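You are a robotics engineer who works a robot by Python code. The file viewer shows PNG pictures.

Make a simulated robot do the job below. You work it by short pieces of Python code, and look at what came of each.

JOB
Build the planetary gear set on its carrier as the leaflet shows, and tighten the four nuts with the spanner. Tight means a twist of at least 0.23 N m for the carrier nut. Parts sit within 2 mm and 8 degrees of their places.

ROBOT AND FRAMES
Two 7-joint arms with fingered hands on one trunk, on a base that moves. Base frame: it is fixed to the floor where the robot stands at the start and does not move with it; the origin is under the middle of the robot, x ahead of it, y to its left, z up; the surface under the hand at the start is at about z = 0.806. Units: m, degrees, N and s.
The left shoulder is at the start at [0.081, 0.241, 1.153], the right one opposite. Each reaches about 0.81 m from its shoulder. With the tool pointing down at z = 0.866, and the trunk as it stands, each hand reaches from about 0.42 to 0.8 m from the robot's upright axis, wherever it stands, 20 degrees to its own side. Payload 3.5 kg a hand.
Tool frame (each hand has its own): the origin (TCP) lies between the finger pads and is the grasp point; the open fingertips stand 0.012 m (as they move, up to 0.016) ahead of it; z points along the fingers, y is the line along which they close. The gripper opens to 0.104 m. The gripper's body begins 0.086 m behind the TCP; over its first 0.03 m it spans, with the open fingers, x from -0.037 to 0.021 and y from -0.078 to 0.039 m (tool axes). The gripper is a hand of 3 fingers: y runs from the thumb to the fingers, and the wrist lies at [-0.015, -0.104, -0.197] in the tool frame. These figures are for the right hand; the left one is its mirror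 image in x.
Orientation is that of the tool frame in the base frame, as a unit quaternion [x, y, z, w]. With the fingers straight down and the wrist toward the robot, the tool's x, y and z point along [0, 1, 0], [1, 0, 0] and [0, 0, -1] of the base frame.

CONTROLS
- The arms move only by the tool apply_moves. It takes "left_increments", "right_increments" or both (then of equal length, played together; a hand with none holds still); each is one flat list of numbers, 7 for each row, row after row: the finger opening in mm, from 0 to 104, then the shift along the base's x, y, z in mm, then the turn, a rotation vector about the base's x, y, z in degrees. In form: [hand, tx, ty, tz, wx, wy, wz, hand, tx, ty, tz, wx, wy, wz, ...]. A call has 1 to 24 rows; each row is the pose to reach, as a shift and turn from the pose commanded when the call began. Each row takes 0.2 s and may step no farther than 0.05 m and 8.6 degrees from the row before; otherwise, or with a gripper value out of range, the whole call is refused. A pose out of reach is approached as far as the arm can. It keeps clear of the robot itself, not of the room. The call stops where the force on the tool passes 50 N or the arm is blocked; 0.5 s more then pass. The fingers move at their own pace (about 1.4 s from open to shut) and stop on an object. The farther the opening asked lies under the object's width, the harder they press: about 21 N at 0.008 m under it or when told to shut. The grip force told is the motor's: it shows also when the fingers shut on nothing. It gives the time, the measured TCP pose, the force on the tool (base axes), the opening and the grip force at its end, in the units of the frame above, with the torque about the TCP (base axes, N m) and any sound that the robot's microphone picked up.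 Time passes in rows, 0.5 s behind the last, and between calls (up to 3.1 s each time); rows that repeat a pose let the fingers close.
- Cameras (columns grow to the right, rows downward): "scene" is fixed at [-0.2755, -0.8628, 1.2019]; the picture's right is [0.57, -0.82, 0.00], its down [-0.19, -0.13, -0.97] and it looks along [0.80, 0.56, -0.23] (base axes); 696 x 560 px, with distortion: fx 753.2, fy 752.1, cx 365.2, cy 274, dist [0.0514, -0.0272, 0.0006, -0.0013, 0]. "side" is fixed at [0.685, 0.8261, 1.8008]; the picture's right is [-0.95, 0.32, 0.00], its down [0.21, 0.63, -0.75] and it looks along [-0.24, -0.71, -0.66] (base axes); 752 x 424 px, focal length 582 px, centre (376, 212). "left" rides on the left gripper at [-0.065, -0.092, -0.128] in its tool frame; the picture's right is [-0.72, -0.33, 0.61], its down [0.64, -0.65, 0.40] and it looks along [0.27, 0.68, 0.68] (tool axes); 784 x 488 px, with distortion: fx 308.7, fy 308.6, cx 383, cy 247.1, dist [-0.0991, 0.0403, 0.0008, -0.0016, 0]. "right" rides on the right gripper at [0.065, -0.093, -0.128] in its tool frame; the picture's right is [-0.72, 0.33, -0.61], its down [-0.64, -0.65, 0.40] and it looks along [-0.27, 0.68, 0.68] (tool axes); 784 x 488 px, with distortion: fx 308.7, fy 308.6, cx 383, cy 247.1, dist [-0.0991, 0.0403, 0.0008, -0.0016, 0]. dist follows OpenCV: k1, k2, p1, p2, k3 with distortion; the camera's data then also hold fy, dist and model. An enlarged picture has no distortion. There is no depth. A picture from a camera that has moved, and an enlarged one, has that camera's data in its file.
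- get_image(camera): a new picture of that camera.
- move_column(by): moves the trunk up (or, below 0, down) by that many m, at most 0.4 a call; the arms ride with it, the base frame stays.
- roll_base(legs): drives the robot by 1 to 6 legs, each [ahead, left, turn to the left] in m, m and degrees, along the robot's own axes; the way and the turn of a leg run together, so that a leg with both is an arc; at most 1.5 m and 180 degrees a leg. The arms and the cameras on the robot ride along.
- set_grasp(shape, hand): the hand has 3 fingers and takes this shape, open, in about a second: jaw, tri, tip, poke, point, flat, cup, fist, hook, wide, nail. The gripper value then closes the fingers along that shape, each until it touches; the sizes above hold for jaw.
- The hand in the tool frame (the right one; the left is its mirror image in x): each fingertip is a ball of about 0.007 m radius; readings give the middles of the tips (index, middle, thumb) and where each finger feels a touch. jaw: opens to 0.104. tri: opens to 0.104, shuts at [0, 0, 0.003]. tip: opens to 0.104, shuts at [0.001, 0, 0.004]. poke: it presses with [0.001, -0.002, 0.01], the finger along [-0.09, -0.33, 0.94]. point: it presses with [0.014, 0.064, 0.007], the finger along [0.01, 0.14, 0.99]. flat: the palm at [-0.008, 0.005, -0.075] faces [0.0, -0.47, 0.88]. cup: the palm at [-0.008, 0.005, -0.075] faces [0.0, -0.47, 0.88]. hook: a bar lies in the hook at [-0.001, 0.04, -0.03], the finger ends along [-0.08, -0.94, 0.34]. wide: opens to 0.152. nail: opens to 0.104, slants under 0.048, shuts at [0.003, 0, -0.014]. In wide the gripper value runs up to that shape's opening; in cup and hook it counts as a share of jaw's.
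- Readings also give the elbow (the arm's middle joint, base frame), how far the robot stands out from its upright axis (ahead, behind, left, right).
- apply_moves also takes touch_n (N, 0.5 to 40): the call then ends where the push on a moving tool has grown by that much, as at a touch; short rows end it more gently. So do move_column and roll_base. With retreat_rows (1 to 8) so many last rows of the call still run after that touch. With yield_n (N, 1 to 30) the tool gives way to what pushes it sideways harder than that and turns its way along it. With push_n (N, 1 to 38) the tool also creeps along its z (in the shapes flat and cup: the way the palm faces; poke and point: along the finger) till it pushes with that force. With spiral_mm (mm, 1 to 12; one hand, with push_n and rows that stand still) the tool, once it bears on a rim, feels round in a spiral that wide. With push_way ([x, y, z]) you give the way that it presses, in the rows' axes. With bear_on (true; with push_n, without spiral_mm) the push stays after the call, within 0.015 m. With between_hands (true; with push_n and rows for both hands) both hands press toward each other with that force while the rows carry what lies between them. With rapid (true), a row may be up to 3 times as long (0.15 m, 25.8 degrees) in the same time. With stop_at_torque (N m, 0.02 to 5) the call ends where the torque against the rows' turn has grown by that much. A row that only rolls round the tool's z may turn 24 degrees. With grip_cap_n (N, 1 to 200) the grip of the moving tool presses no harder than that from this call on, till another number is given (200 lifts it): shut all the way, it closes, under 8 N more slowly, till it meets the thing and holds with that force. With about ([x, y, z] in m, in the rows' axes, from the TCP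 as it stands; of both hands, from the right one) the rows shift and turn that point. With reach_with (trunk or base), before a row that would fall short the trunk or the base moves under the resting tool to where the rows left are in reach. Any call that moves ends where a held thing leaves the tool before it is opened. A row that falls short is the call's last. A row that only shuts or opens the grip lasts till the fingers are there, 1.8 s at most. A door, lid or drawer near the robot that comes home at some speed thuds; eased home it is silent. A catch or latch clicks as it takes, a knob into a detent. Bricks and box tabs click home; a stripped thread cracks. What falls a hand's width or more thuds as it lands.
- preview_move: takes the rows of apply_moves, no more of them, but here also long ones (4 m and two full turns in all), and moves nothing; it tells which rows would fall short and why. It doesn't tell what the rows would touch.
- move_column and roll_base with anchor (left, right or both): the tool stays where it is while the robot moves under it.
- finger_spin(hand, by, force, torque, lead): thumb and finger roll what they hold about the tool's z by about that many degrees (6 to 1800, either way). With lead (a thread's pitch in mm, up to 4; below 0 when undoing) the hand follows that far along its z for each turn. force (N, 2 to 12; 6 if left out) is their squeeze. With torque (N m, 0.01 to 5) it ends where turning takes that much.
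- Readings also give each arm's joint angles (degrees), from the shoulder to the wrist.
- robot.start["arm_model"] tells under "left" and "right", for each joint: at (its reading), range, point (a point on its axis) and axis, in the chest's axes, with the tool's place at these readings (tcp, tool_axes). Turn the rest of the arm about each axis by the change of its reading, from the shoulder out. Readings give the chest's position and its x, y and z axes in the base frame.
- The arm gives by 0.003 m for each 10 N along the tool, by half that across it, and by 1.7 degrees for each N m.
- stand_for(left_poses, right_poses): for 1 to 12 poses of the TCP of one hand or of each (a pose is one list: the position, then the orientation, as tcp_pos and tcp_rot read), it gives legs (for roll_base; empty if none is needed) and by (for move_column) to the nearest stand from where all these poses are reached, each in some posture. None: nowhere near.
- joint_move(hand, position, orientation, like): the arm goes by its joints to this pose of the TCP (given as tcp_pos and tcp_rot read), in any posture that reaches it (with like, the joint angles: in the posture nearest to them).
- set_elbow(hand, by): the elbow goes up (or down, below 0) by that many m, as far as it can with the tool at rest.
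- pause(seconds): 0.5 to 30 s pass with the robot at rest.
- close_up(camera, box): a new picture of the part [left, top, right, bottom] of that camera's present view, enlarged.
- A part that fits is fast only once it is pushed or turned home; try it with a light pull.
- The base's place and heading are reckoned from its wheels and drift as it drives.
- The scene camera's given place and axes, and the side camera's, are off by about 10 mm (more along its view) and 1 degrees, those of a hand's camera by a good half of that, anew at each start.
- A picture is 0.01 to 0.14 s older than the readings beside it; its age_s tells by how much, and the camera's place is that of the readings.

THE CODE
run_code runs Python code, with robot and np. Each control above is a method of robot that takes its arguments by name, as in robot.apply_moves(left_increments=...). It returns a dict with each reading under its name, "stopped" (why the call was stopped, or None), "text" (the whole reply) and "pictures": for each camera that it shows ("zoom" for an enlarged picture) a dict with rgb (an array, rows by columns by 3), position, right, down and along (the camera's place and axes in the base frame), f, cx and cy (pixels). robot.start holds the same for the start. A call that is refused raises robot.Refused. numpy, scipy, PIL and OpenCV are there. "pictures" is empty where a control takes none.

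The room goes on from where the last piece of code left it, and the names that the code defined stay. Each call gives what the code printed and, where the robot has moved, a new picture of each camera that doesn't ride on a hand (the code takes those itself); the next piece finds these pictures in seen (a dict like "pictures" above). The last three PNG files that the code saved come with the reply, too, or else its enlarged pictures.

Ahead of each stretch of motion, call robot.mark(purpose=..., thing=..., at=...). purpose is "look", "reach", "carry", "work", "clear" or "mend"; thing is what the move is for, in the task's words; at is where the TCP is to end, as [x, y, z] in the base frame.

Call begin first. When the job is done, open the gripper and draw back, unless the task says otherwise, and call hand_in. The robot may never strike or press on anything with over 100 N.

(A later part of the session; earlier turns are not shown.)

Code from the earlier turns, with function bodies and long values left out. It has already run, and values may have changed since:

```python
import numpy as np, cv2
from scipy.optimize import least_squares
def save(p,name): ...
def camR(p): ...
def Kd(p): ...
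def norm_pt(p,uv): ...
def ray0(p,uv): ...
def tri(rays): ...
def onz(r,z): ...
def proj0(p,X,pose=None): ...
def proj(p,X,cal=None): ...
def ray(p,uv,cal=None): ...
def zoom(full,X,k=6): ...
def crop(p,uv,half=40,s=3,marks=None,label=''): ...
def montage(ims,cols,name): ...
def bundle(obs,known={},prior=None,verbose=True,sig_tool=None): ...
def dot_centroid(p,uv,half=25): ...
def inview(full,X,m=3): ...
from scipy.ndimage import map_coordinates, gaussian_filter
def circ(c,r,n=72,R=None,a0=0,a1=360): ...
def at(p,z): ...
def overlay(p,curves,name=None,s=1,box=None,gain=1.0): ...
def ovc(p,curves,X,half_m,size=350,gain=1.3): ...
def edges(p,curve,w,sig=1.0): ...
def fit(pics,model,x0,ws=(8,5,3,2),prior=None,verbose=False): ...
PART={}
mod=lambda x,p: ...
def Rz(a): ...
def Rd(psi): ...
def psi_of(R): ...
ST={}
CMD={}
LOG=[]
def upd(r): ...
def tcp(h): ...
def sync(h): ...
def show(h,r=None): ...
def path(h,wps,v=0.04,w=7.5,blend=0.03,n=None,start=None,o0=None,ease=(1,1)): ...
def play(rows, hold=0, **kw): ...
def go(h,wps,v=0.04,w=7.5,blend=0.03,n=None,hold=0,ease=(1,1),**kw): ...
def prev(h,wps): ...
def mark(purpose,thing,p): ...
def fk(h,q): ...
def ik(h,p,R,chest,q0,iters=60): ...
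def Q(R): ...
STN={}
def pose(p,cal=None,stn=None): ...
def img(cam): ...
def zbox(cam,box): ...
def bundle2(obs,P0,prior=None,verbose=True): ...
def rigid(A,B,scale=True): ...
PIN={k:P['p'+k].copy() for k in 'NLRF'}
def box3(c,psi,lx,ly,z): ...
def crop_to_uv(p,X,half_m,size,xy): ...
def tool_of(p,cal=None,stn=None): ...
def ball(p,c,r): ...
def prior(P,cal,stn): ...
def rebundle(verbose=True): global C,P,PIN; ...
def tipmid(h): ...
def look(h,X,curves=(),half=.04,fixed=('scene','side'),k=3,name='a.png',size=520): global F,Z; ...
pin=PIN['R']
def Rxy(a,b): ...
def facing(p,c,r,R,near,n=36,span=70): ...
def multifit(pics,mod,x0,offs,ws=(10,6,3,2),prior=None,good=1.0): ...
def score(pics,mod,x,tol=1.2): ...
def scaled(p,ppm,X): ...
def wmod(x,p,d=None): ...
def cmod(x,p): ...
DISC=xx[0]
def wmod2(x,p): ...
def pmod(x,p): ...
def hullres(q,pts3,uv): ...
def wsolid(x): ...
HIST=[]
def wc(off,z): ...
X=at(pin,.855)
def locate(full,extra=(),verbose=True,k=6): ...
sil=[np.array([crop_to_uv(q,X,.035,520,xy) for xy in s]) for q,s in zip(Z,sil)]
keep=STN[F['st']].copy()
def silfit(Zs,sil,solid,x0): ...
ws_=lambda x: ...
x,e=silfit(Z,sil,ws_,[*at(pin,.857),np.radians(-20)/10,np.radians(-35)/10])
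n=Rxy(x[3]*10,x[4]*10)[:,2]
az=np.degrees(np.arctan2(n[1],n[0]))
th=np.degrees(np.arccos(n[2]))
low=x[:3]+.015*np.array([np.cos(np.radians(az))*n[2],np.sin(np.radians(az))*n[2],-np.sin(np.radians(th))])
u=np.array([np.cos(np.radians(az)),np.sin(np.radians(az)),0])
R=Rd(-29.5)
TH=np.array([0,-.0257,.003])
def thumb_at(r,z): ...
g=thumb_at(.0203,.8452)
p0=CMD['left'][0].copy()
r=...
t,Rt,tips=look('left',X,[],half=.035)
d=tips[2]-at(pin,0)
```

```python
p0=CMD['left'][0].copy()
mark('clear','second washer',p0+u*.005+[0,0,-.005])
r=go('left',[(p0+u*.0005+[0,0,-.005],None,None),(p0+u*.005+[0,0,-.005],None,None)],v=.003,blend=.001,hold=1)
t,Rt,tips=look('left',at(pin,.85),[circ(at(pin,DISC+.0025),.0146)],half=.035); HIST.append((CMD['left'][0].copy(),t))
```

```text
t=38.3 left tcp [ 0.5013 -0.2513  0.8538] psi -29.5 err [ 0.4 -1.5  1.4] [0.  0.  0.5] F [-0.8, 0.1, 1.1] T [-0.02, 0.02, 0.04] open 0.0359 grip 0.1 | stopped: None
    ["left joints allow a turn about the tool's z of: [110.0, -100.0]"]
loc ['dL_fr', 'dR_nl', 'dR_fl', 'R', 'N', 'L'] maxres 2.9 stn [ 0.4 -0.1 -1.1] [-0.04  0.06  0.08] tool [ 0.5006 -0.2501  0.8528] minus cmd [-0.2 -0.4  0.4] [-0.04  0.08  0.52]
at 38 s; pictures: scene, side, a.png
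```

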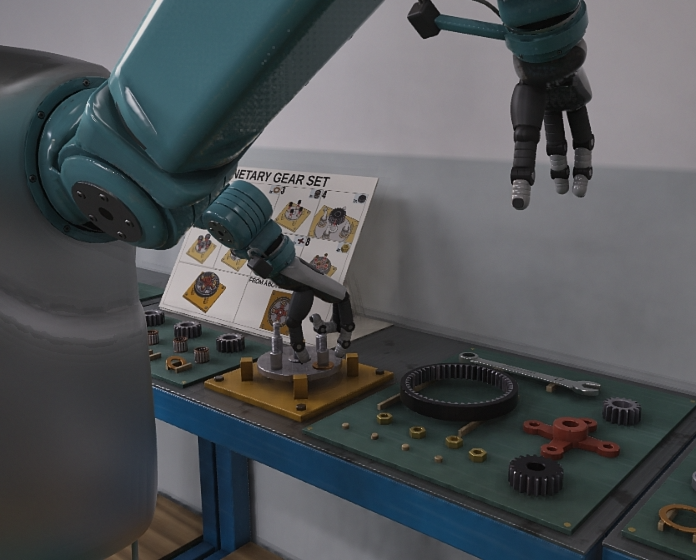

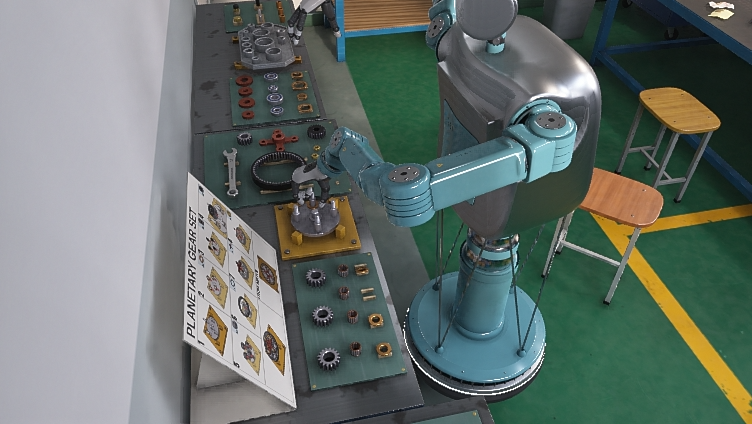

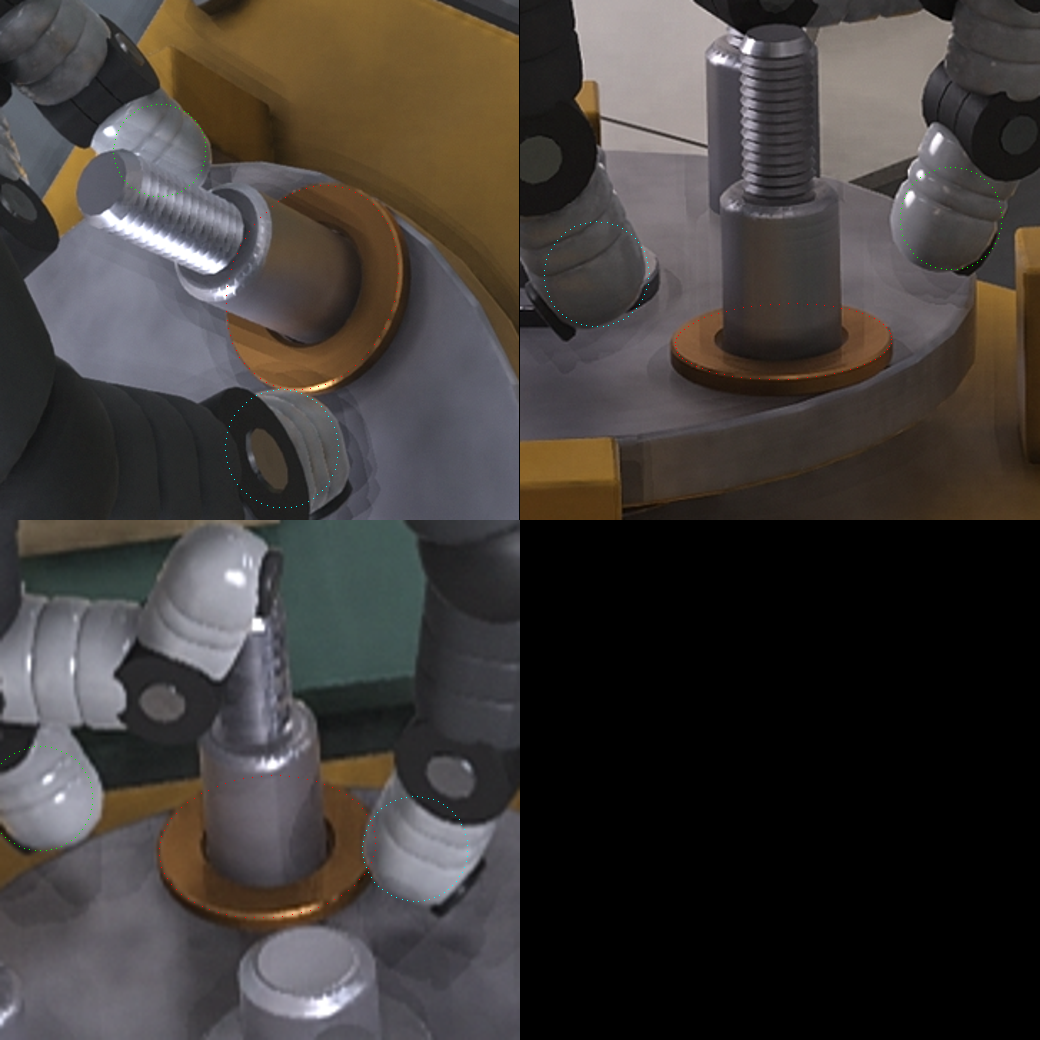

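```python
FREEPINS=list('NLRF')
def resync(h,t): CMD[h]=(np.array(t),CMD[h][1])
TMW=np.array([0,-.0005,.0033])
def reach_washer(k,pre=(-.0012,.0012,0)):
    w=PART[k][:3]; g=at(w,.8143)-Rd(-5)@TMW+pre; p0=CMD['left'][0]
    mark('reach','washer',g)
    go('left',[(at(p0,.915),None,40),(at(g,.915)+[0,-.06,0],-10,40),(at(g,.87),-5,40),(g+[0,0,.004],-5,40)],blend=.04)
    t,Rt,tips=look('left',w,[circ(w,.015)],fixed=('side',),half=.035); print(tips[[0,2]].mean(0)-w); resync('left',t)
resync('left',t)
reach_washer('w3')
```

```text
t=41.9 left tcp [0.4475 0.118  0.8227] psi -4.6 err [0.9 1.9 1.1] [-0.1 -0.1  0.4] F [0.1, -1.1, 0.5] T [0.0, 0.01, -0.03] open 0.0412 grip 0.1 | stopped: None
    ["left joints allow a turn about the tool's z of: [30.0, -110.0]"]
loc ['dL_nl'] maxres 0.1 stn [-1.7  0.4 -0.4] [-0.    0.04  0.05] tool [0.4453 0.1172 0.8228] minus cmd [-1.3  1.1  1.2] [-0.13  0.12  0.31]
[-0.0024  0.0022  0.003 ]
at 42 s; pictures: scene, side, a.png
```

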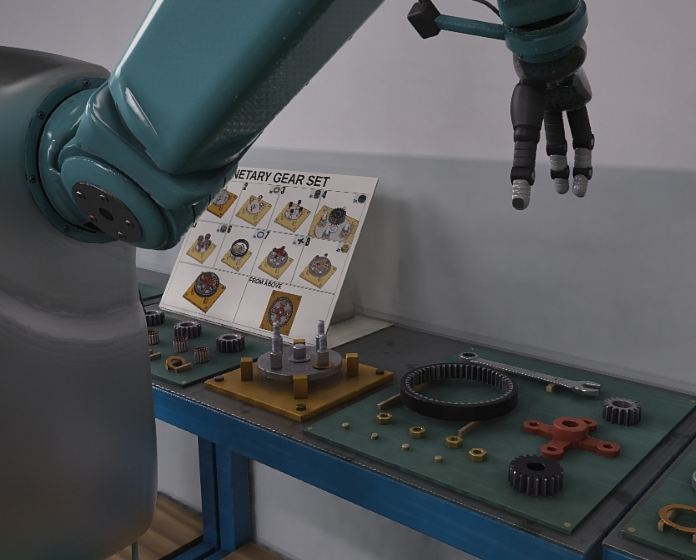

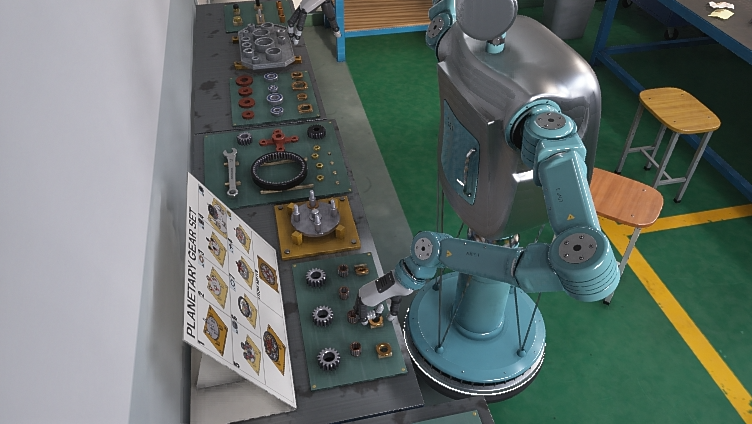

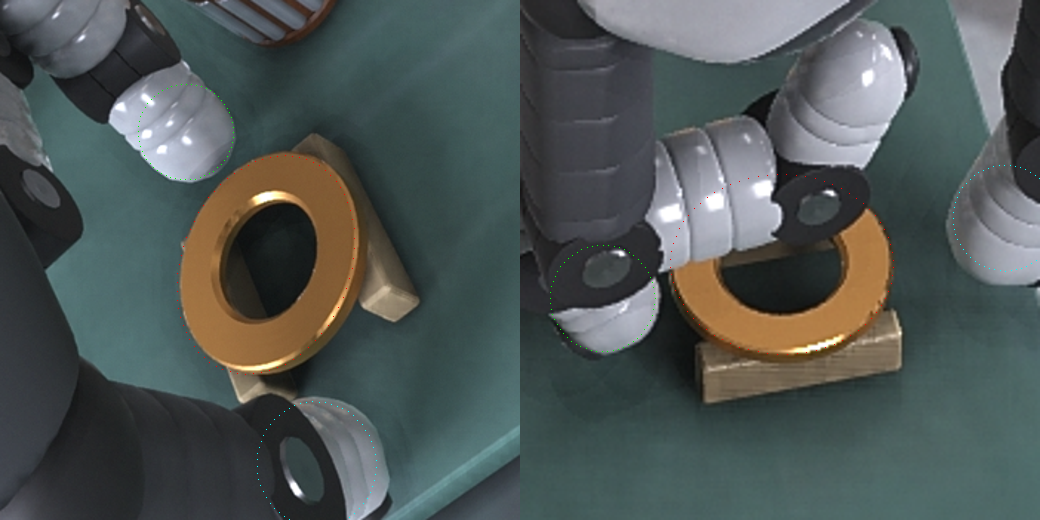

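```python
WD=(.0146,.0093,.0083,.015,.00125,.001)
def relocate(z,X,mod,rng=.0012,ppm=6000):
    """use a part of known place X as a further mark for the hand camera"""
    q=scaled(z,ppm,X); offs=[(0,0),(rng,0),(-rng,0),(0,rng),(0,-rng)]
    res=multifit([q],lambda x,p:mod([x[0],x[1],X[2],0,0],p),X[:2],offs,ws=(7,4,2)); s,x=res[0]
    print(' part seen at',((x-X[:2])*1000).round(1),'score %.2f'%s)
    O=F['locobs']+[(z,X,proj(z,at(x,X[2]))[0])]; st=F['st']
    f=lambda s:np.r_[np.ravel([proj0(z_,X_,pose(z_,None,{st:s}))[0]-c for z_,X_,c in O])/.8,s/np.array([.0012]*3+[.002]*3)]
    STN[st]=least_squares(f,STN[st],x_scale=1e-3,loss='soft_l1',f_scale=2).x
    t,Rt=tool_of(F); print(' tool',t,'minus cmd',((t-CMD[F['cam']][0])*1000).round(1)); return t,Rt
def pinch_washer(k):
    w=PART[k][:3]; t,Rt=relocate(Z[0],at(w,.8155),wmod); resync('left',t)
    g=at(w,.8143)-Rd(-4.6)@np.array([0,-.0009,.0033])
    rows=path('left',[(g,-5,40)],n=2); rows=np.vstack([rows,rows[-1:]]); rows[-1,0]=20
    r=play({'left':rows},hold=2,grip_cap_n=4); print(ST['left_fingertips'],r.get('left_touch'),r.get('left_mean force')); return r
def carry_washer(k,pre):
    pin=PIN[k]; psi=-30; g=at(pin,pin[2]+.008)-Rd(psi)@np.array([.0005,-.0012,.003])+pre
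    mark('carry','washer',at(g,.858)); p0=CMD['left'][0]
    r=go('left',[(at(p0,.85),None,None),(at(p0,.91)+[.01,-.05,0],-10,None),(at(g,.915),psi,None),(g,psi,None)],v=.038,blend=.04)
    return measure_washer(pin)
def measure_washer(pin,HO=np.array([.0005,-.0012,.003])):
    global Z,F,WH
    F=img('left'); t,Rt=locate(F); X=t+Rt@HO
    Z=[zoom(F,X,4)]+[zoom(img(c),X) for c in('scene','side')]; pics=[scaled(q,5000,X) for q in Z]
    offs=[np.zeros(3)]+[s*np.eye(3)[i]*.0012 for i in range(3) for s in(1,-1)]
    res=multifit(pics,wmod,[*X,0,0],offs,ws=(6,4,2)); s,x=res[0]; WH=Rt.T@(x[:3]-t)
    print('score %.2f'%s,'in tool',(WH*1000).round(1),'tilt',np.degrees(x[3:]*10).round(1),'pin minus part',((pin-x[:3])*1000).round(2),'z',x[2].round(4))
    montage([ovc(q,wmod(x,q),X,.025,size=400) for q in Z],3,'a.png'); resync('left',t); return x
r=pinch_washer('w3')
if abs(r['left_mean force'][2])<1.5 and r['left_finger_force']>3:
    x=carry_washer('F',np.array([-.0014,.0012,0]))
```

```text
part seen at [ 0.8 -0.2] score 0.78
 tool [0.4453 0.1177 0.8221] minus cmd [-0.   0.5 -0.7]
t=43.7 left tcp [0.4502 0.114  0.8176] psi -4.8 err [ 2.  -0.9  0. ] [-0.1  0.1  0.2] F [-0.4, -0.1, 1.7] T [-0.03, -0.04, -0.03] open 0.03 grip 3.8 | stopped: None
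    ["left joints allow a turn about the tool's z of: [30.0, -110.0]"]
[[0.0001, 0.0212, 0.0036], [0.0087, -0.0036, -0.0537], [-0.0008, -0.0211, 0.0019]] [[-0.0002, 0.0195, 0.0066], None, [-0.0009, -0.0142, 0.0019]] [0.05, 0.19, 1.43]
t=47.1 left tcp [ 0.5435 -0.2161  0.8928] psi -29.3 err [ 0.5 -0.8 -0. ] [-0.2  0.1  0.7] F [0.2, 0.2, 0.4] T [0.0, 0.01, 0.01] open 0.0277 grip 2.7 | stopped: None
    ["left joints allow a turn about the tool's z of: [100.0, -110.0]"]
loc ['dL_fr', 'dR_fl', 'N', 'L', 'R'] maxres 1.1 stn [-0.6 -0.8 -1.7] [ 0.03 -0.06 -0.1 ] tool [ 0.5435 -0.217   0.8914] minus cmd [ 0.5 -1.7 -1.4] [-0.19  0.05  0.54]
score 0.62 in tool [0.3 0.1 2.5] tilt [-2.4  0.7] pin minus part [-0.11  1.36 -7.02] z 0.8888
at 47 s; pictures: scene, side, a.png
```

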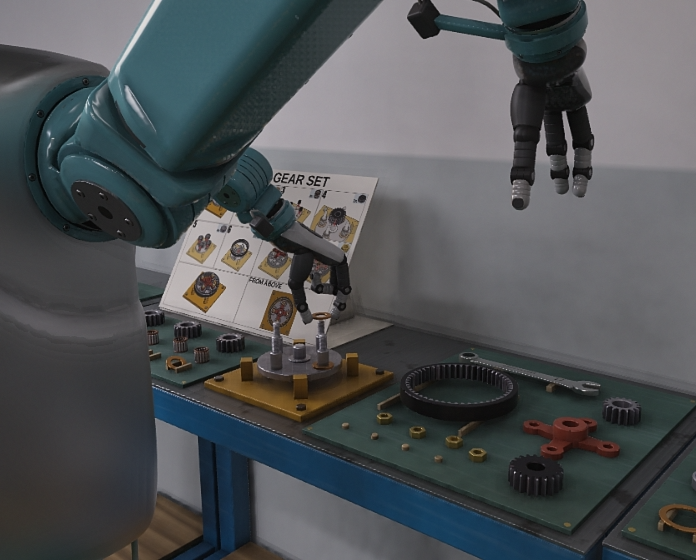

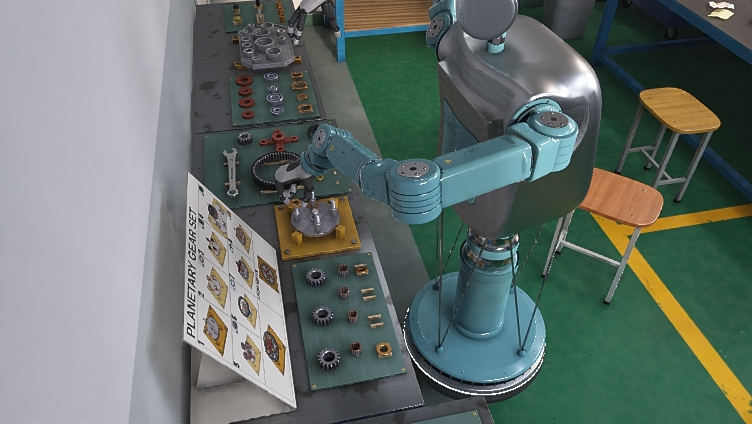

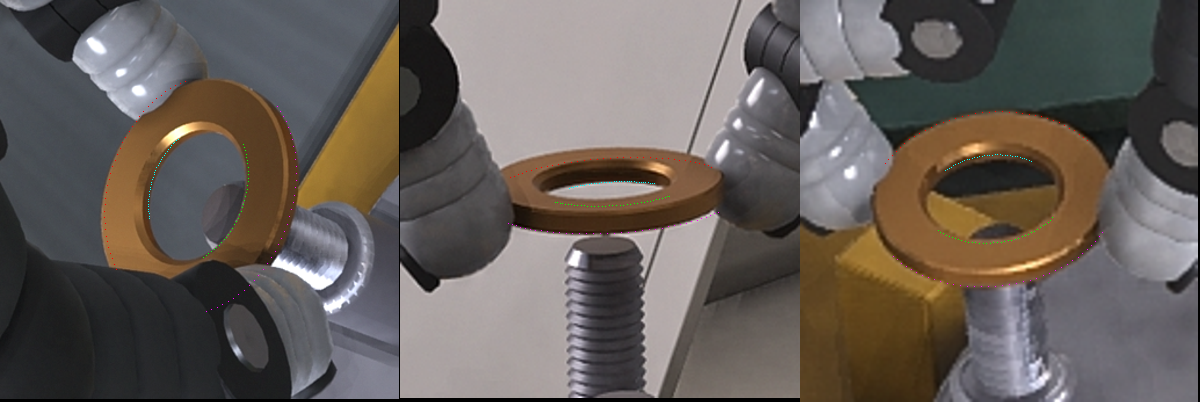

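```python
WD=(.0145,.0093,.0083,.015,.0015,.001)
def down_to(pin,x,z,v=.012,h='left',**kw):
    d=at(pin,0)-at(x,0); p0=CMD[h][0]; dz=z-x[2]
    return go(h,[(p0+d+[0,0,max(dz/3,-.004)],None,None),(p0+d+[0,0,dz],None,None)],v=v,blend=.003,**kw)
pin=PIN['F']
down_to(pin,x,.8640,hold=1)
x=measure_washer(pin,WH)
```

```text
t=48.1 left tcp [ 0.5445 -0.2138  0.8675] psi -29.3 err [1.1 1.8 1. ] [-0.2  0.1  0.7] F [0.9, 0.3, -0.3] T [-0.02, 0.02, -0.03] open 0.0277 grip 3.4 | stopped: None
    ["left joints allow a turn about the tool's z of: [100.0, -110.0]"]
loc ['dL_fr', 'dR_fl', 'N', 'L', 'R', 'F'] maxres 1.2 stn [ 0.2  0.2 -1.7] [ 0.05 -0.13 -0.01] tool [ 0.5444 -0.2149  0.8669] minus cmd [1.  0.8 0.4] [-0.27  0.07  0.6 ]
score 0.62 in tool [ 0.1 -1.1  1.3] tilt [-1.  1.] pin minus part [ 0.18 -1.19 16.22] z 0.8656
at 48 s; pictures: scene, side, a.png
```

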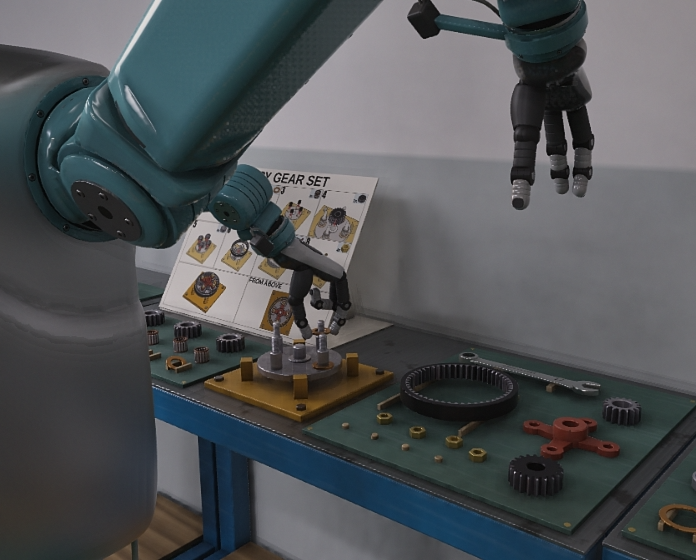

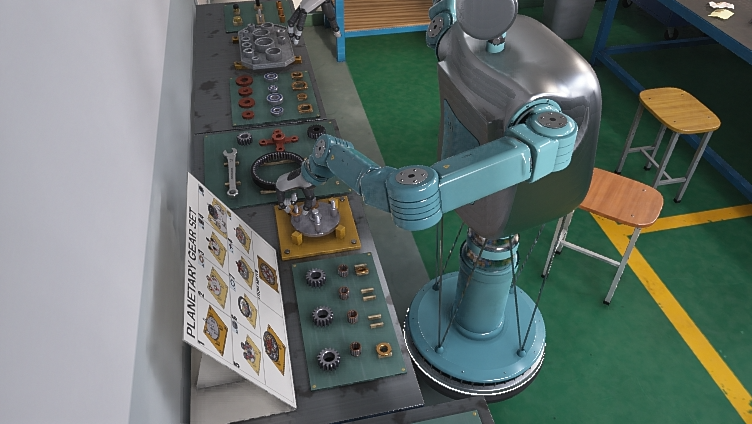

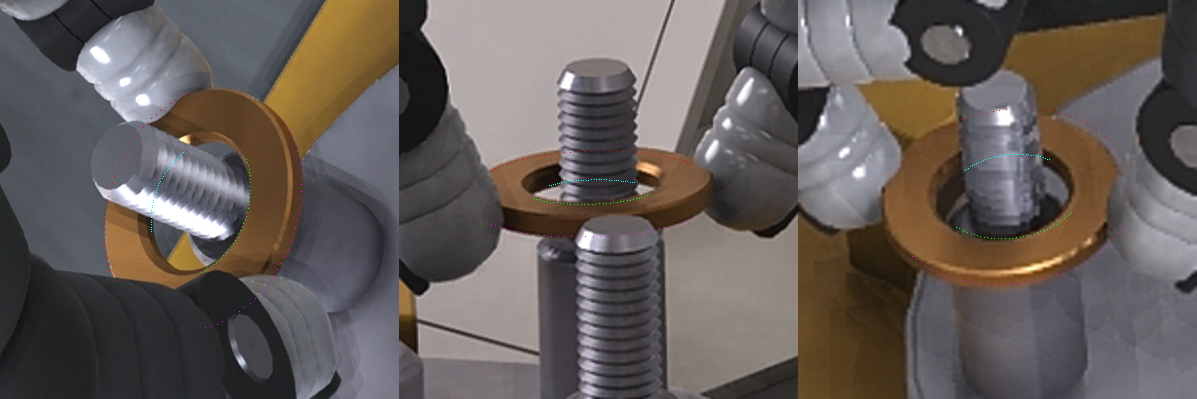

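```python
print(LOG[-1]['left_fingertips'],LOG[-2]['left_fingertips'],LOG[-1].get('left_touch'))
d=at(pin,0)-at(x,0); p0=CMD['left'][0]
go('left',[(p0+d+[0,0,.8632-x[2]],None,None)],n=2)
x=measure_washer(pin,WH); print(ST['left_fingertips'])
```

```text
[[0.0001, 0.0212, 0.0036], [0.0091, -0.0022, -0.054], [0.0002, -0.0207, 0.0029]] [[0.0001, 0.0212, 0.0036], [0.0091, -0.0022, -0.054], [0.0002, -0.0207, 0.0029]] [[-0.0001, 0.0153, 0.0043], None, [0.0012, -0.0154, 0.0028]]
t=48.8 left tcp [ 0.5445 -0.2167  0.8668] psi -29.3 err [-0.1 -0.6  2.3] [-0.3  0.1  0.7] F [-0.3, 0.0, 0.4] T [0.0, -0.01, -0.04] open 0.0277 grip 2.7 | stopped: None
    ["left joints allow a turn about the tool's z of: [90.0, -100.0]"]
loc ['dL_fr', 'dR_fl', 'N', 'L', 'R', 'F'] maxres 1.2 stn [ 0.4 -1.1 -0.7] [ 0.02 -0.1  -0.1 ] tool [ 0.5452 -0.2164  0.8653] minus cmd [ 0.6 -0.4  0.8] [-0.24  0.06  0.56]
score 0.66 in tool [ 0.4 -0.6  2. ] tilt [-1.1  0.3] pin minus part [-1.19  0.3  18.5 ] z 0.8633
[[0.0001, 0.0212, 0.0036], [0.0091, -0.0022, -0.054], [0.0002, -0.0207, 0.0029]]
at 49 s; pictures: scene, side, a.png
```

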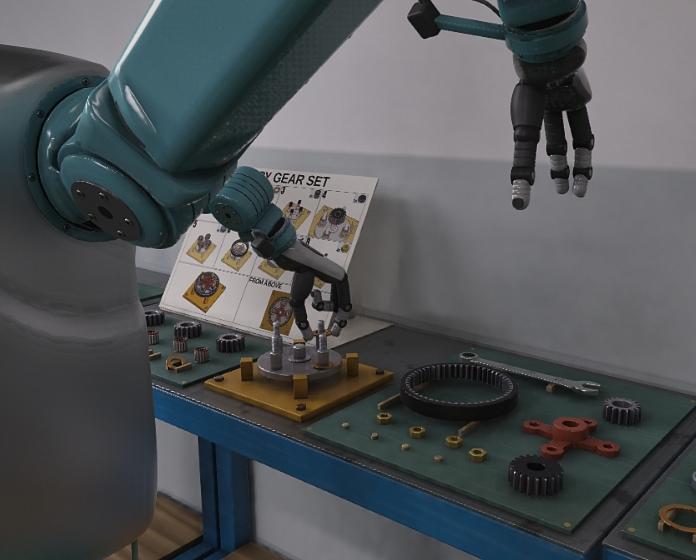

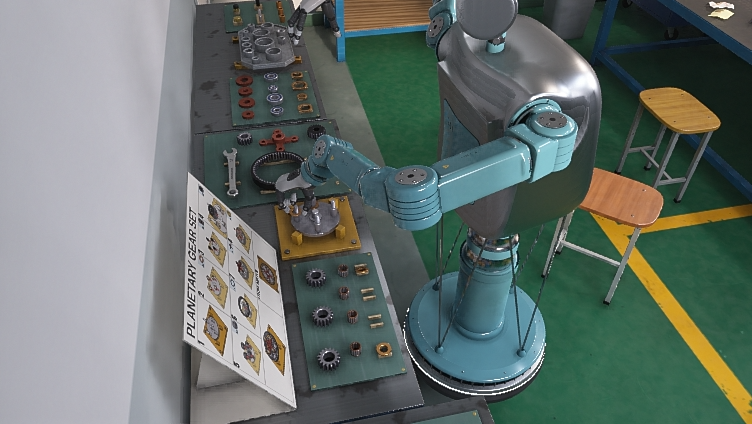

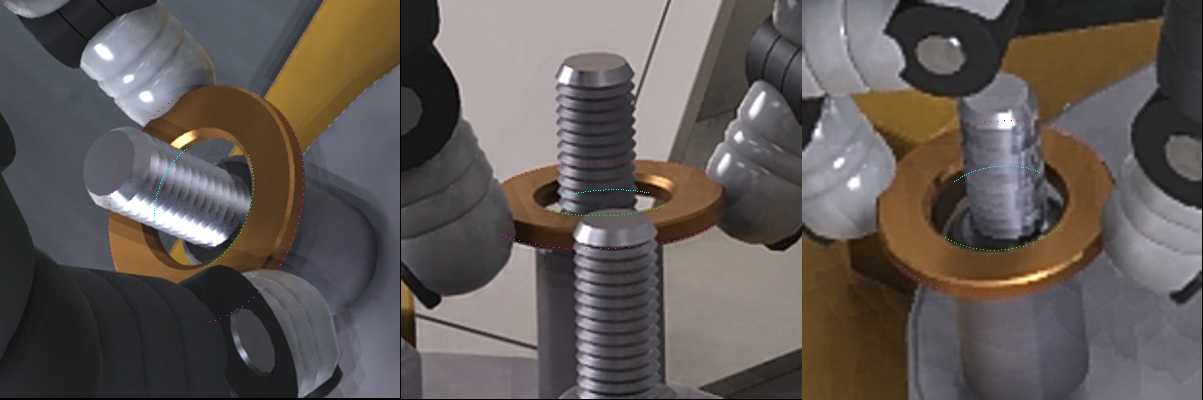

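```python
def lat(pin,x): return ((pin-x[:3])*1000).round(2)
x1=measure_washer(pin,WH); print(ST['clock'],[ (q['cam'],q['age_s']) for q in Z])
r=upd(robot.pause(seconds=.5)); print(ST['clock'],ST['left_tcp_pos'])
x=measure_washer(pin,WH); print([ (q['cam'],q['age_s']) for q in Z])
```

```text
loc ['dL_fr', 'dR_fl', 'N', 'L', 'R', 'F'] maxres 1.2 stn [ 0.4 -1.1 -0.7] [ 0.02 -0.11 -0.1 ] tool [ 0.5452 -0.2164  0.8653] minus cmd [ 0.  0. -0.] [-0.25  0.06  0.56]
score 0.63 in tool [ 0.5 -0.6  2. ] tilt [-0.9  0.3] pin minus part [-1.28  0.18 18.56] z 0.8633
48.8 [('left', 0.028), ('scene', 0.077), ('side', 0.073)]
49.3 [0.5445, -0.2167, 0.8667]
loc ['dL_fr', 'dR_fl', 'N', 'L', 'R', 'F'] maxres 1.3 stn [ 0.3 -1.2 -0.7] [ 0.02 -0.11 -0.1 ] tool [ 0.5452 -0.2164  0.8653] minus cmd [ 0.  0. -0.] [-0.25  0.05  0.58]
score 0.63 in tool [ 0.6 -0.5  2.2] tilt [-0.7  0.3] pin minus part [-1.4   0.13 18.7 ] z 0.8631
[('left', 0.039), ('scene', 0.122), ('side', 0.117)]
at 49 s; pictures: scene, side, a.png
```

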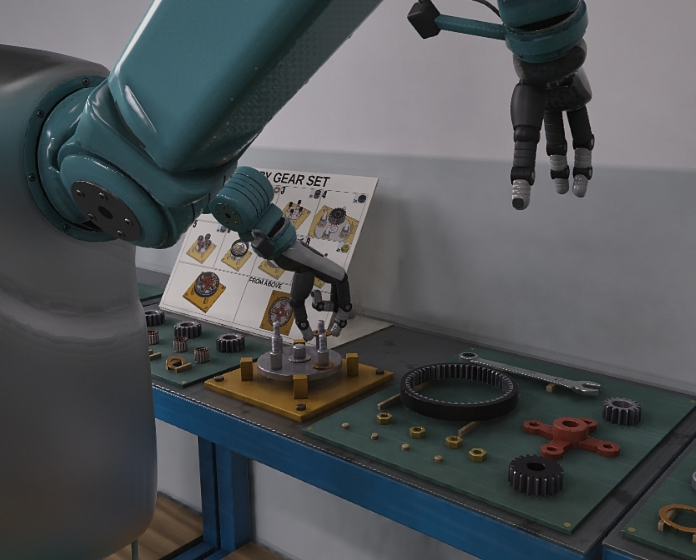

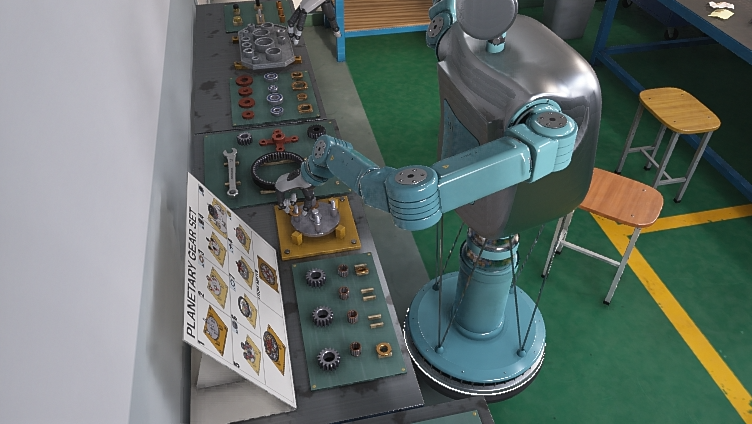

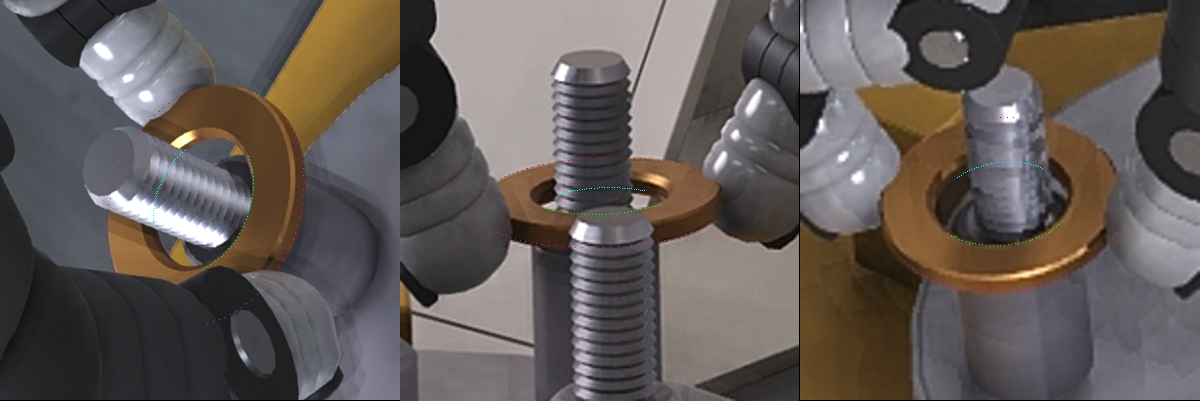

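```python
lib10=r'''
def sil_rev(p,c,R,outer,inner,n=72):
    """outline points (3D) of a turned part: outer hull and the see-through hole; rings are (radius,height)"""
    o,Rc=pose(p); c=np.array(c); d=(c-o)/np.linalg.norm(c-o); a=np.cross(d,[.05,.02,1]); a/=np.linalg.norm(a); b=np.cross(d,a)
    th=np.arange(n+1)*2*np.pi/n; D=np.linalg.norm(c-o); out=[]
    for rings,fn in ((outer,np.max),(inner,np.min)):
        if not rings: continue
        rad=[]; h0=np.mean([h for r,h in rings]); c0=c+R[:,2]*h0; d=(c0-o)/np.linalg.norm(c0-o); a=np.cross(d,[.05,.02,1]); a/=np.linalg.norm(a); b=np.cross(d,a); D=np.linalg.norm(c0-o)
        Q=[]
        for r,h in rings:
            X=circ(c+R[:,2]*h,r,120,R)[:-1]-o; Q.append(np.c_[X@a,X@b]/(X@d)[:,None]*D)
        if fn is np.max:
            q=np.vstack(Q); Q=[q[cv2.convexHull((q*1e4).astype(np.float32),returnPoints=False)[:,0]]]
        for q in Q:
            e=np.roll(q,-1,0)-q; nn=np.c_[e[:,1],-e[:,0]]; dd=(nn*q).sum(1); sg=np.sign(np.sum(q[:,0]*e[:,1]-q[:,1]*e[:,0])); nn*=sg; dd*=sg
            den=np.cos(th)[:,None]*nn[:,0]+np.sin(th)[:,None]*nn[:,1]
            rad.append(np.where(den>1e-12,dd/np.maximum(den,1e-12),9).min(1))
        rr=fn(rad,axis=0); out.append(c0+rr[:,None]*(np.cos(th)[:,None]*a+np.sin(th)[:,None]*b))
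    return out
def chroma(p):
    if '_ch' not in p:
        g=gaussian_filter(p['rgb'].astype(float),(.7,.7,0)); p['_ch']=(g[...,0]-g[...,2],(g[...,0]-g[...,2])/(g.sum(2)+10),(g[...,0]-g[...,1])/(g.sum(2)+10))
    return p['_ch']
def cedges(p,curve,w,inside_out):
    dif,c1,c2=chroma(p); uv=proj(p,curve); t=np.gradient(uv,axis=0); t/=np.linalg.norm(t,axis=1)[:,None]+1e-12; n=np.c_[t[:,1],-t[:,0]]
    n*=np.sign(((uv-uv.mean(0))*n).sum())*(1 if inside_out else -1)
    s=np.arange(-w-2,w+2.01,.25); Q=uv[:,None]+s[None,:,None]*n[:,None]
    S=lambda I:map_coordinates(I,[Q[...,1],Q[...,0]],order=1,mode='nearest')
    A,B,Dd=S(c1),S(c2),S(dif); m=(A>.17)&(B>.085); pos=np.zeros(len(uv)); wt=np.zeros(len(uv))
    for i in range(len(uv)):
        js=[j for j in np.where(m[i,:-1]&~m[i,1:])[0] if 7<=j<len(s)-8]
        if not js: continue
        j=min(js,key=lambda j:abs(s[j]))
        if not m[i,j-6:j].all() or A[i,j+7]>.12: continue
        seg=Dd[i,j-7:j+8]; g=-np.diff(seg); g=np.clip(g-.3*g.max(),0,None)
        if g.sum()<=0: continue
        pos[i]=(g*(s[j-7:j+7]+.125)).sum()/g.sum(); wt[i]=1
    return uv+pos[:,None]*n,n,wt
def cfit(pics,model,x0,ws=(8,4,2.5),prior=None,wts=None):
    x=np.array(x0,float)
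    for w in ws:
        E=[[cedges(p,c,w,i==0) for i,c in enumerate(model(x,p))] for p in pics]
        def f(x,split=False):
            r=[np.concatenate([(((proj(p,c)-q)*n).sum(1))[wt>0] for c,(q,n,wt) in zip(model(x,p),e)]) for p,e in zip(pics,E)]
            if split: return r
            return np.concatenate(r+([np.array(prior(x))] if prior else []))
        x=least_squares(f,x,loss='cauchy',f_scale=max(w/5,.5),x_scale=1e-3,diff_step=None,jac=lambda x:(lambda f0:np.array([(f(x+e)-f0)/2e-6 for e in np.eye(len(x))*2e-6]).T)(f(x)),max_nfev=15).x
    return x,[(len(r),round(float(np.median(np.abs(r))),2) if len(r) else None) for r in f(x,True)]
'''
open('lib10.py','w').write(lib10); exec(lib10)
WS=[.015,.0083,.0015]
def wsil(x,p,d=None):
    ro,ri,h=WS if d is None else d
    return sil_rev(p,x[:3],Rxy(x[3]*10,x[4]*10),[(ro-.0004,h),(ro,h-.0004),(ro,.0004-h),(ro-.0004,-h)],[(ri+.001,h),(ri,h-.001),(ri,.001-h),(ri+.001,-h)])
pics=[scaled(q,6000,x[:3]) for q in Z]
xx,info=cfit(pics,lambda x,p:wsil(x,p,x[5:]),[*x,*WS]); print(lat(pin,xx),np.degrees(xx[3:5]*10),xx[5:]*1000,info)
t,Rt=tool_of(F); print(Rt.T@(xx[:3]-t))
montage([ovc(q,wsil(xx,q,xx[5:])+[circ(pin,.004)],xx[:3],.022,size=520) for q in Z],2,'a.png')
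```

```text
[-1.18  0.25 18.69] [-1.0186  0.0374] [14.8486  8.3006  1.4458] [(78, 0.25), (39, 0.33), (86, 0.74)]
[ 0.0004 -0.0007  0.0022]
at 49 s; pictures: a.png
```

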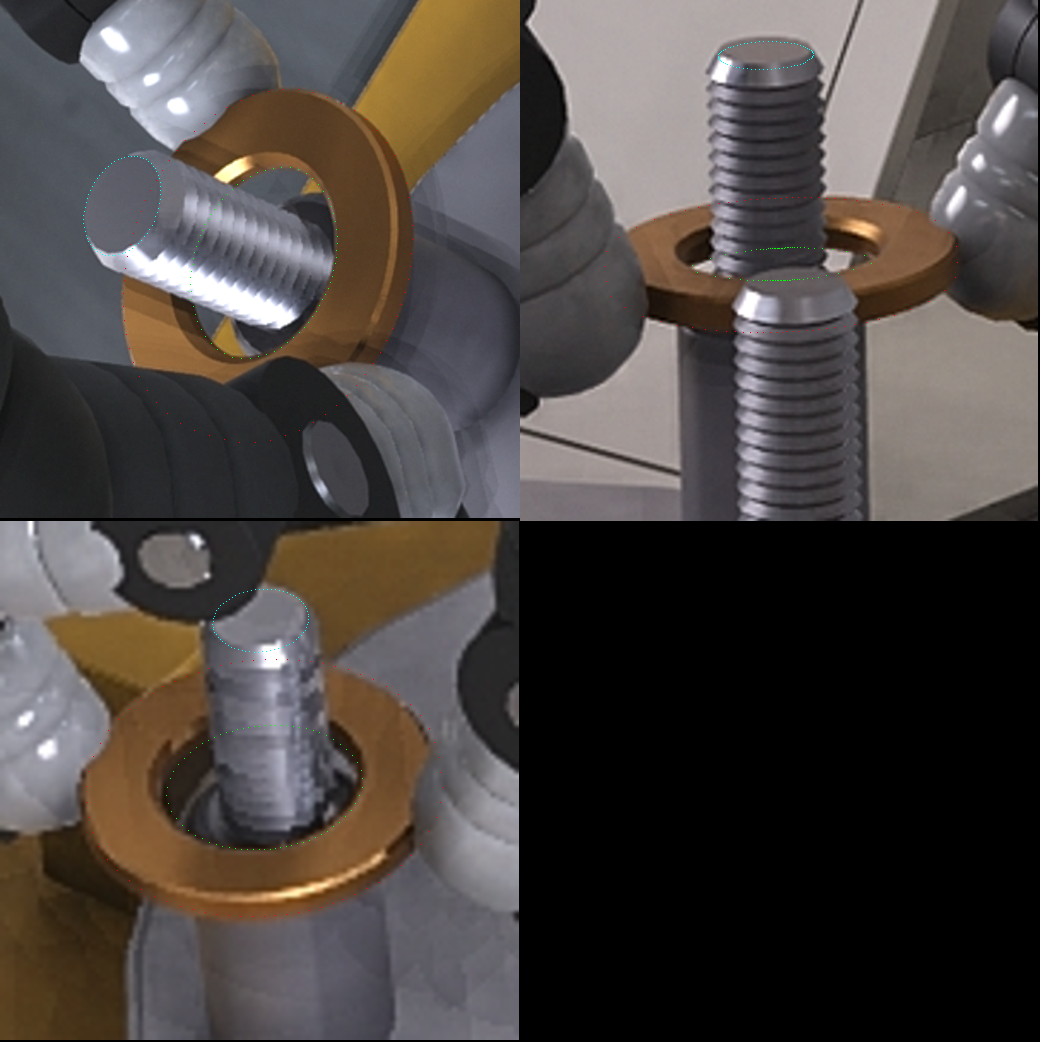

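```python
WS=[.0149,.0083,.00147]
def measure_washer(pin,HO=np.array([.0004,-.0008,.0024])):
    global Z,F,WH
    F=img('left'); t,Rt=locate(F); X=t+Rt@HO
    Z=[zoom(F,X,4)]+[zoom(img(c),X) for c in('scene','side')]; pics=[scaled(q,6000,X) for q in Z]
    x,info=cfit(pics,wsil,[*X,0,0],ws=(12,7,4,2.5)); WH=Rt.T@(x[:3]-t)
    print(info,'in tool',(WH*1000).round(1),'tilt',np.degrees(x[3:]*10).round(1),'pin minus part',lat(pin,x),'z',x[2].round(4))
    montage([ovc(q,wsil(x,q),X,.025,size=400) for q in Z],3,'a.png'); resync('left',t); return x
def nudge(pin,x,dz,h='left'):
    d=at(pin,0)-at(x,0); return go(h,[(CMD[h][0]+d+[0,0,dz],None,None)],n=2)
def drop_washer(pin,x):
    d=at(pin,0)-at(x,0); p0=CMD['left'][0]
    r=go('left',[(p0+d+[0,0,-.001],None,None),(p0+d+[0,0,.8540-x[2]],None,None)],v=.0025,blend=.0005)
    return r
x=xx
nudge(pin,x,-.0008); x=measure_washer(pin,WH)
if np.linalg.norm(lat(pin,x)[:2])<.35:
    drop_washer(pin,x); x=measure_washer(pin,WH)
```

```text
t=50.1 left tcp [ 0.543  -0.2155  0.864 ] psi -29.3 err [-1.   0.6 -0.5] [-0.3  0.1  0.7] F [0.5, 0.2, 0.1] T [-0.01, 0.02, -0.01] open 0.0277 grip 2.8 | stopped: None
    ["left joints allow a turn about the tool's z of: [100.0, -100.0]"]
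loc ['dL_fr', 'dR_fl', 'L', 'R', 'F'] maxres 1.0 stn [ 0.5  0.1 -0.5] [-0.03 -0.09  0.05] tool [ 0.5435 -0.2159  0.8639] minus cmd [-0.6  0.2 -0.6] [-0.24  0.02  0.63]
[(78, 0.34), (39, 0.53), (97, 1.09)] in tool [ 0.3 -0.9  1.9] tilt [-1.1  0.5] pin minus part [ 0.78 -0.25 19.84] z 0.862
at 50 s; pictures: scene, side, a.png
```

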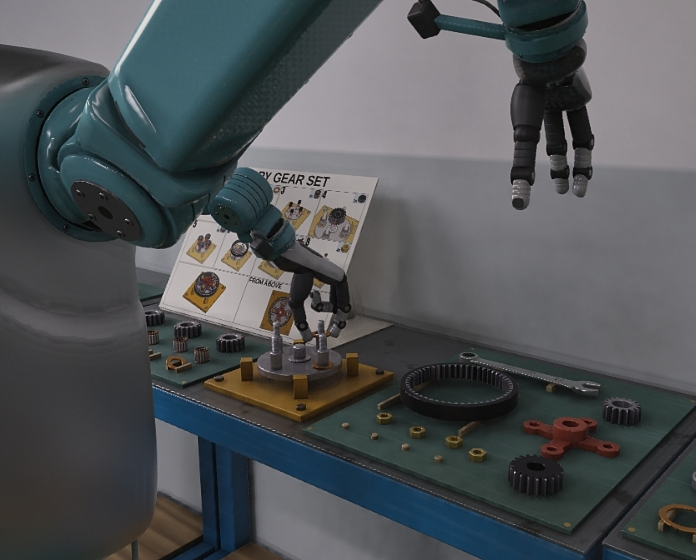

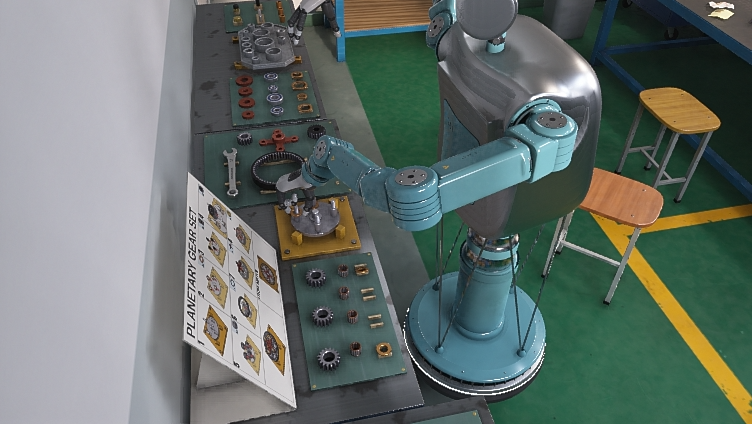

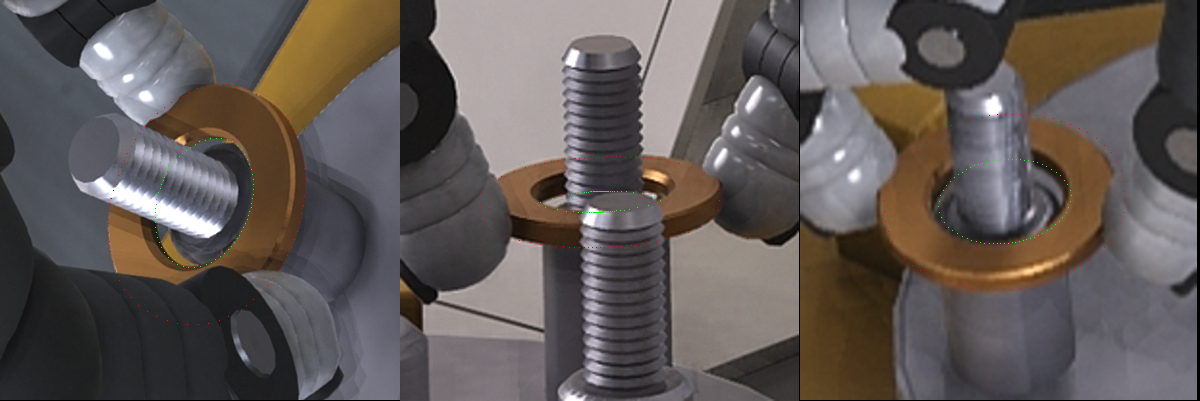

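```python
d=(at(pin,0)-at(x,0))*.6; p0=CMD['left'][0]
r=go('left',[(p0+d+[0,0,-.0006],None,None),(p0+d+[0,0,-.0045],None,None)],v=.0015,blend=.0003)
x=measure_washer(pin,WH)
```

```text
t=51.4 left tcp [ 0.5434 -0.2157  0.8601] psi -29.3 err [-0.5  0.3  0.7] [-0.3  0.1  0.7] F [-0.6, 0.6, 0.5] T [-0.02, 0.0, -0.01] open 0.0277 grip 2.9 | stopped: None
    ["left joints allow a turn about the tool's z of: [100.0, -100.0]"]
loc ['dL_fr', 'dR_fl', 'L', 'R', 'F'] maxres 1.1 stn [ 0.7 -0.1 -0.6] [ 0.08 -0.08  0.05] tool [ 0.5433 -0.216   0.8602] minus cmd [-0.6  0.   0.8] [-0.25  0.04  0.6 ]
[(73, 0.36), (39, 0.55), (95, 0.67)] in tool [ 0.4 -0.6  2.1] tilt [-0.5  0.5] pin minus part [ 0.63 -0.13 23.75] z 0.8581
at 51 s; pictures: scene, side, a.png
```

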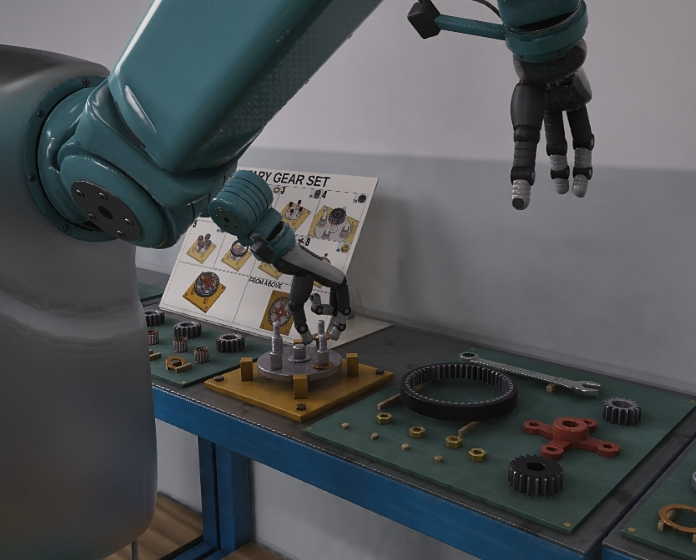

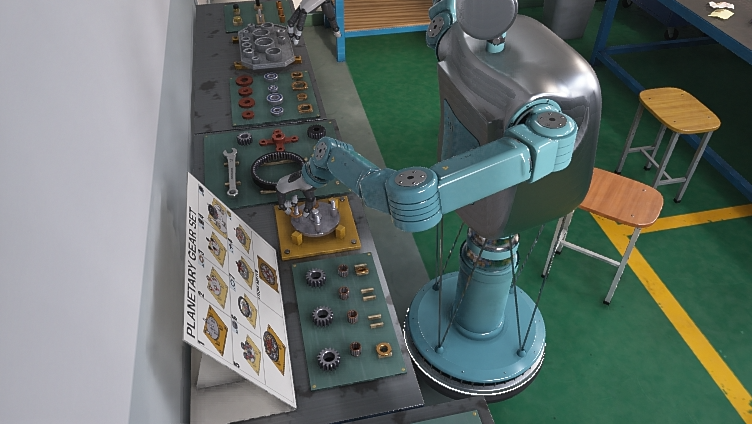

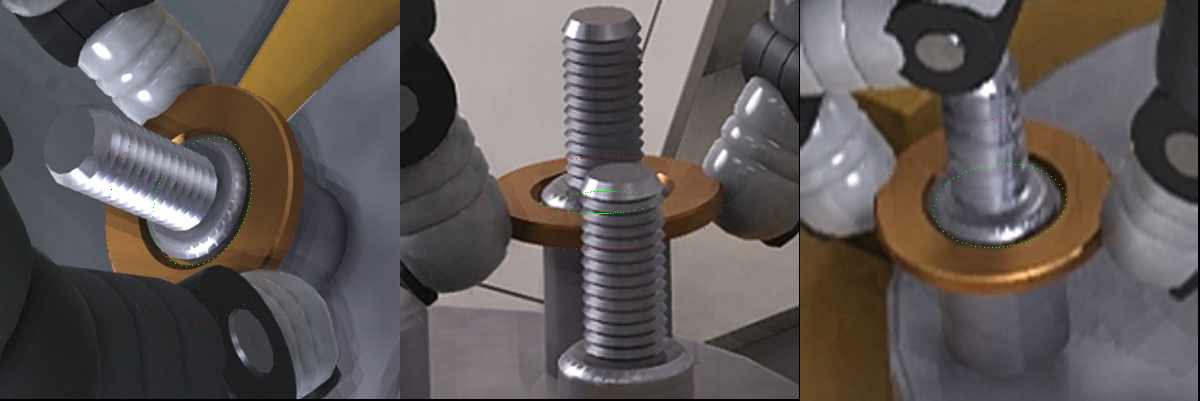

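```python
def release_washer(pin,dz=-.004):
    p0=CMD['left'][0]; rows=path('left',[(p0+[0,0,dz],None,None)],n=2); rows=np.vstack([rows,rows[-1:]]); rows[-1,0]=40
    play({'left':rows},hold=1)
    X=at(pin,DISC+.0015); Zs=[zoom(img(c),X) for c in('scene','side')]
    x,info=cfit(Zs,wsil,[*X,0,0],ws=(7,4,2.5)); print('seated?',info,((x[:3]-X)*1000).round(1),np.degrees(x[3:]*10).round(1))
    montage([ovc(q,wsil([*X,0,0],q),X+[0,0,.01],.035,size=450) for q in Zs],2,'b.png')
    return info[0][0]>20 and abs(x[2]-X[2])<.0008 and np.abs(x[3:]*10).max()<.07
ok=release_washer(pin); print(ok)
```

```text
t=53.5 left tcp [ 0.5432 -0.2154  0.8569] psi -29.3 err [-0.1  0.6  0.7] [-0.3  0.1  0.7] F [0.1, 1.0, 0.9] T [-0.02, -0.03, 0.03] open 0.0397 grip 0.0 | stopped: None
    ["left joints allow a turn about the tool's z of: [90.0, -100.0]"]
seated? [(28, 0.31), (92, 0.32)] [ 0.1 -0.   0. ] [0.4 0.1]
True
at 53 s; pictures: scene, side, b.png
```

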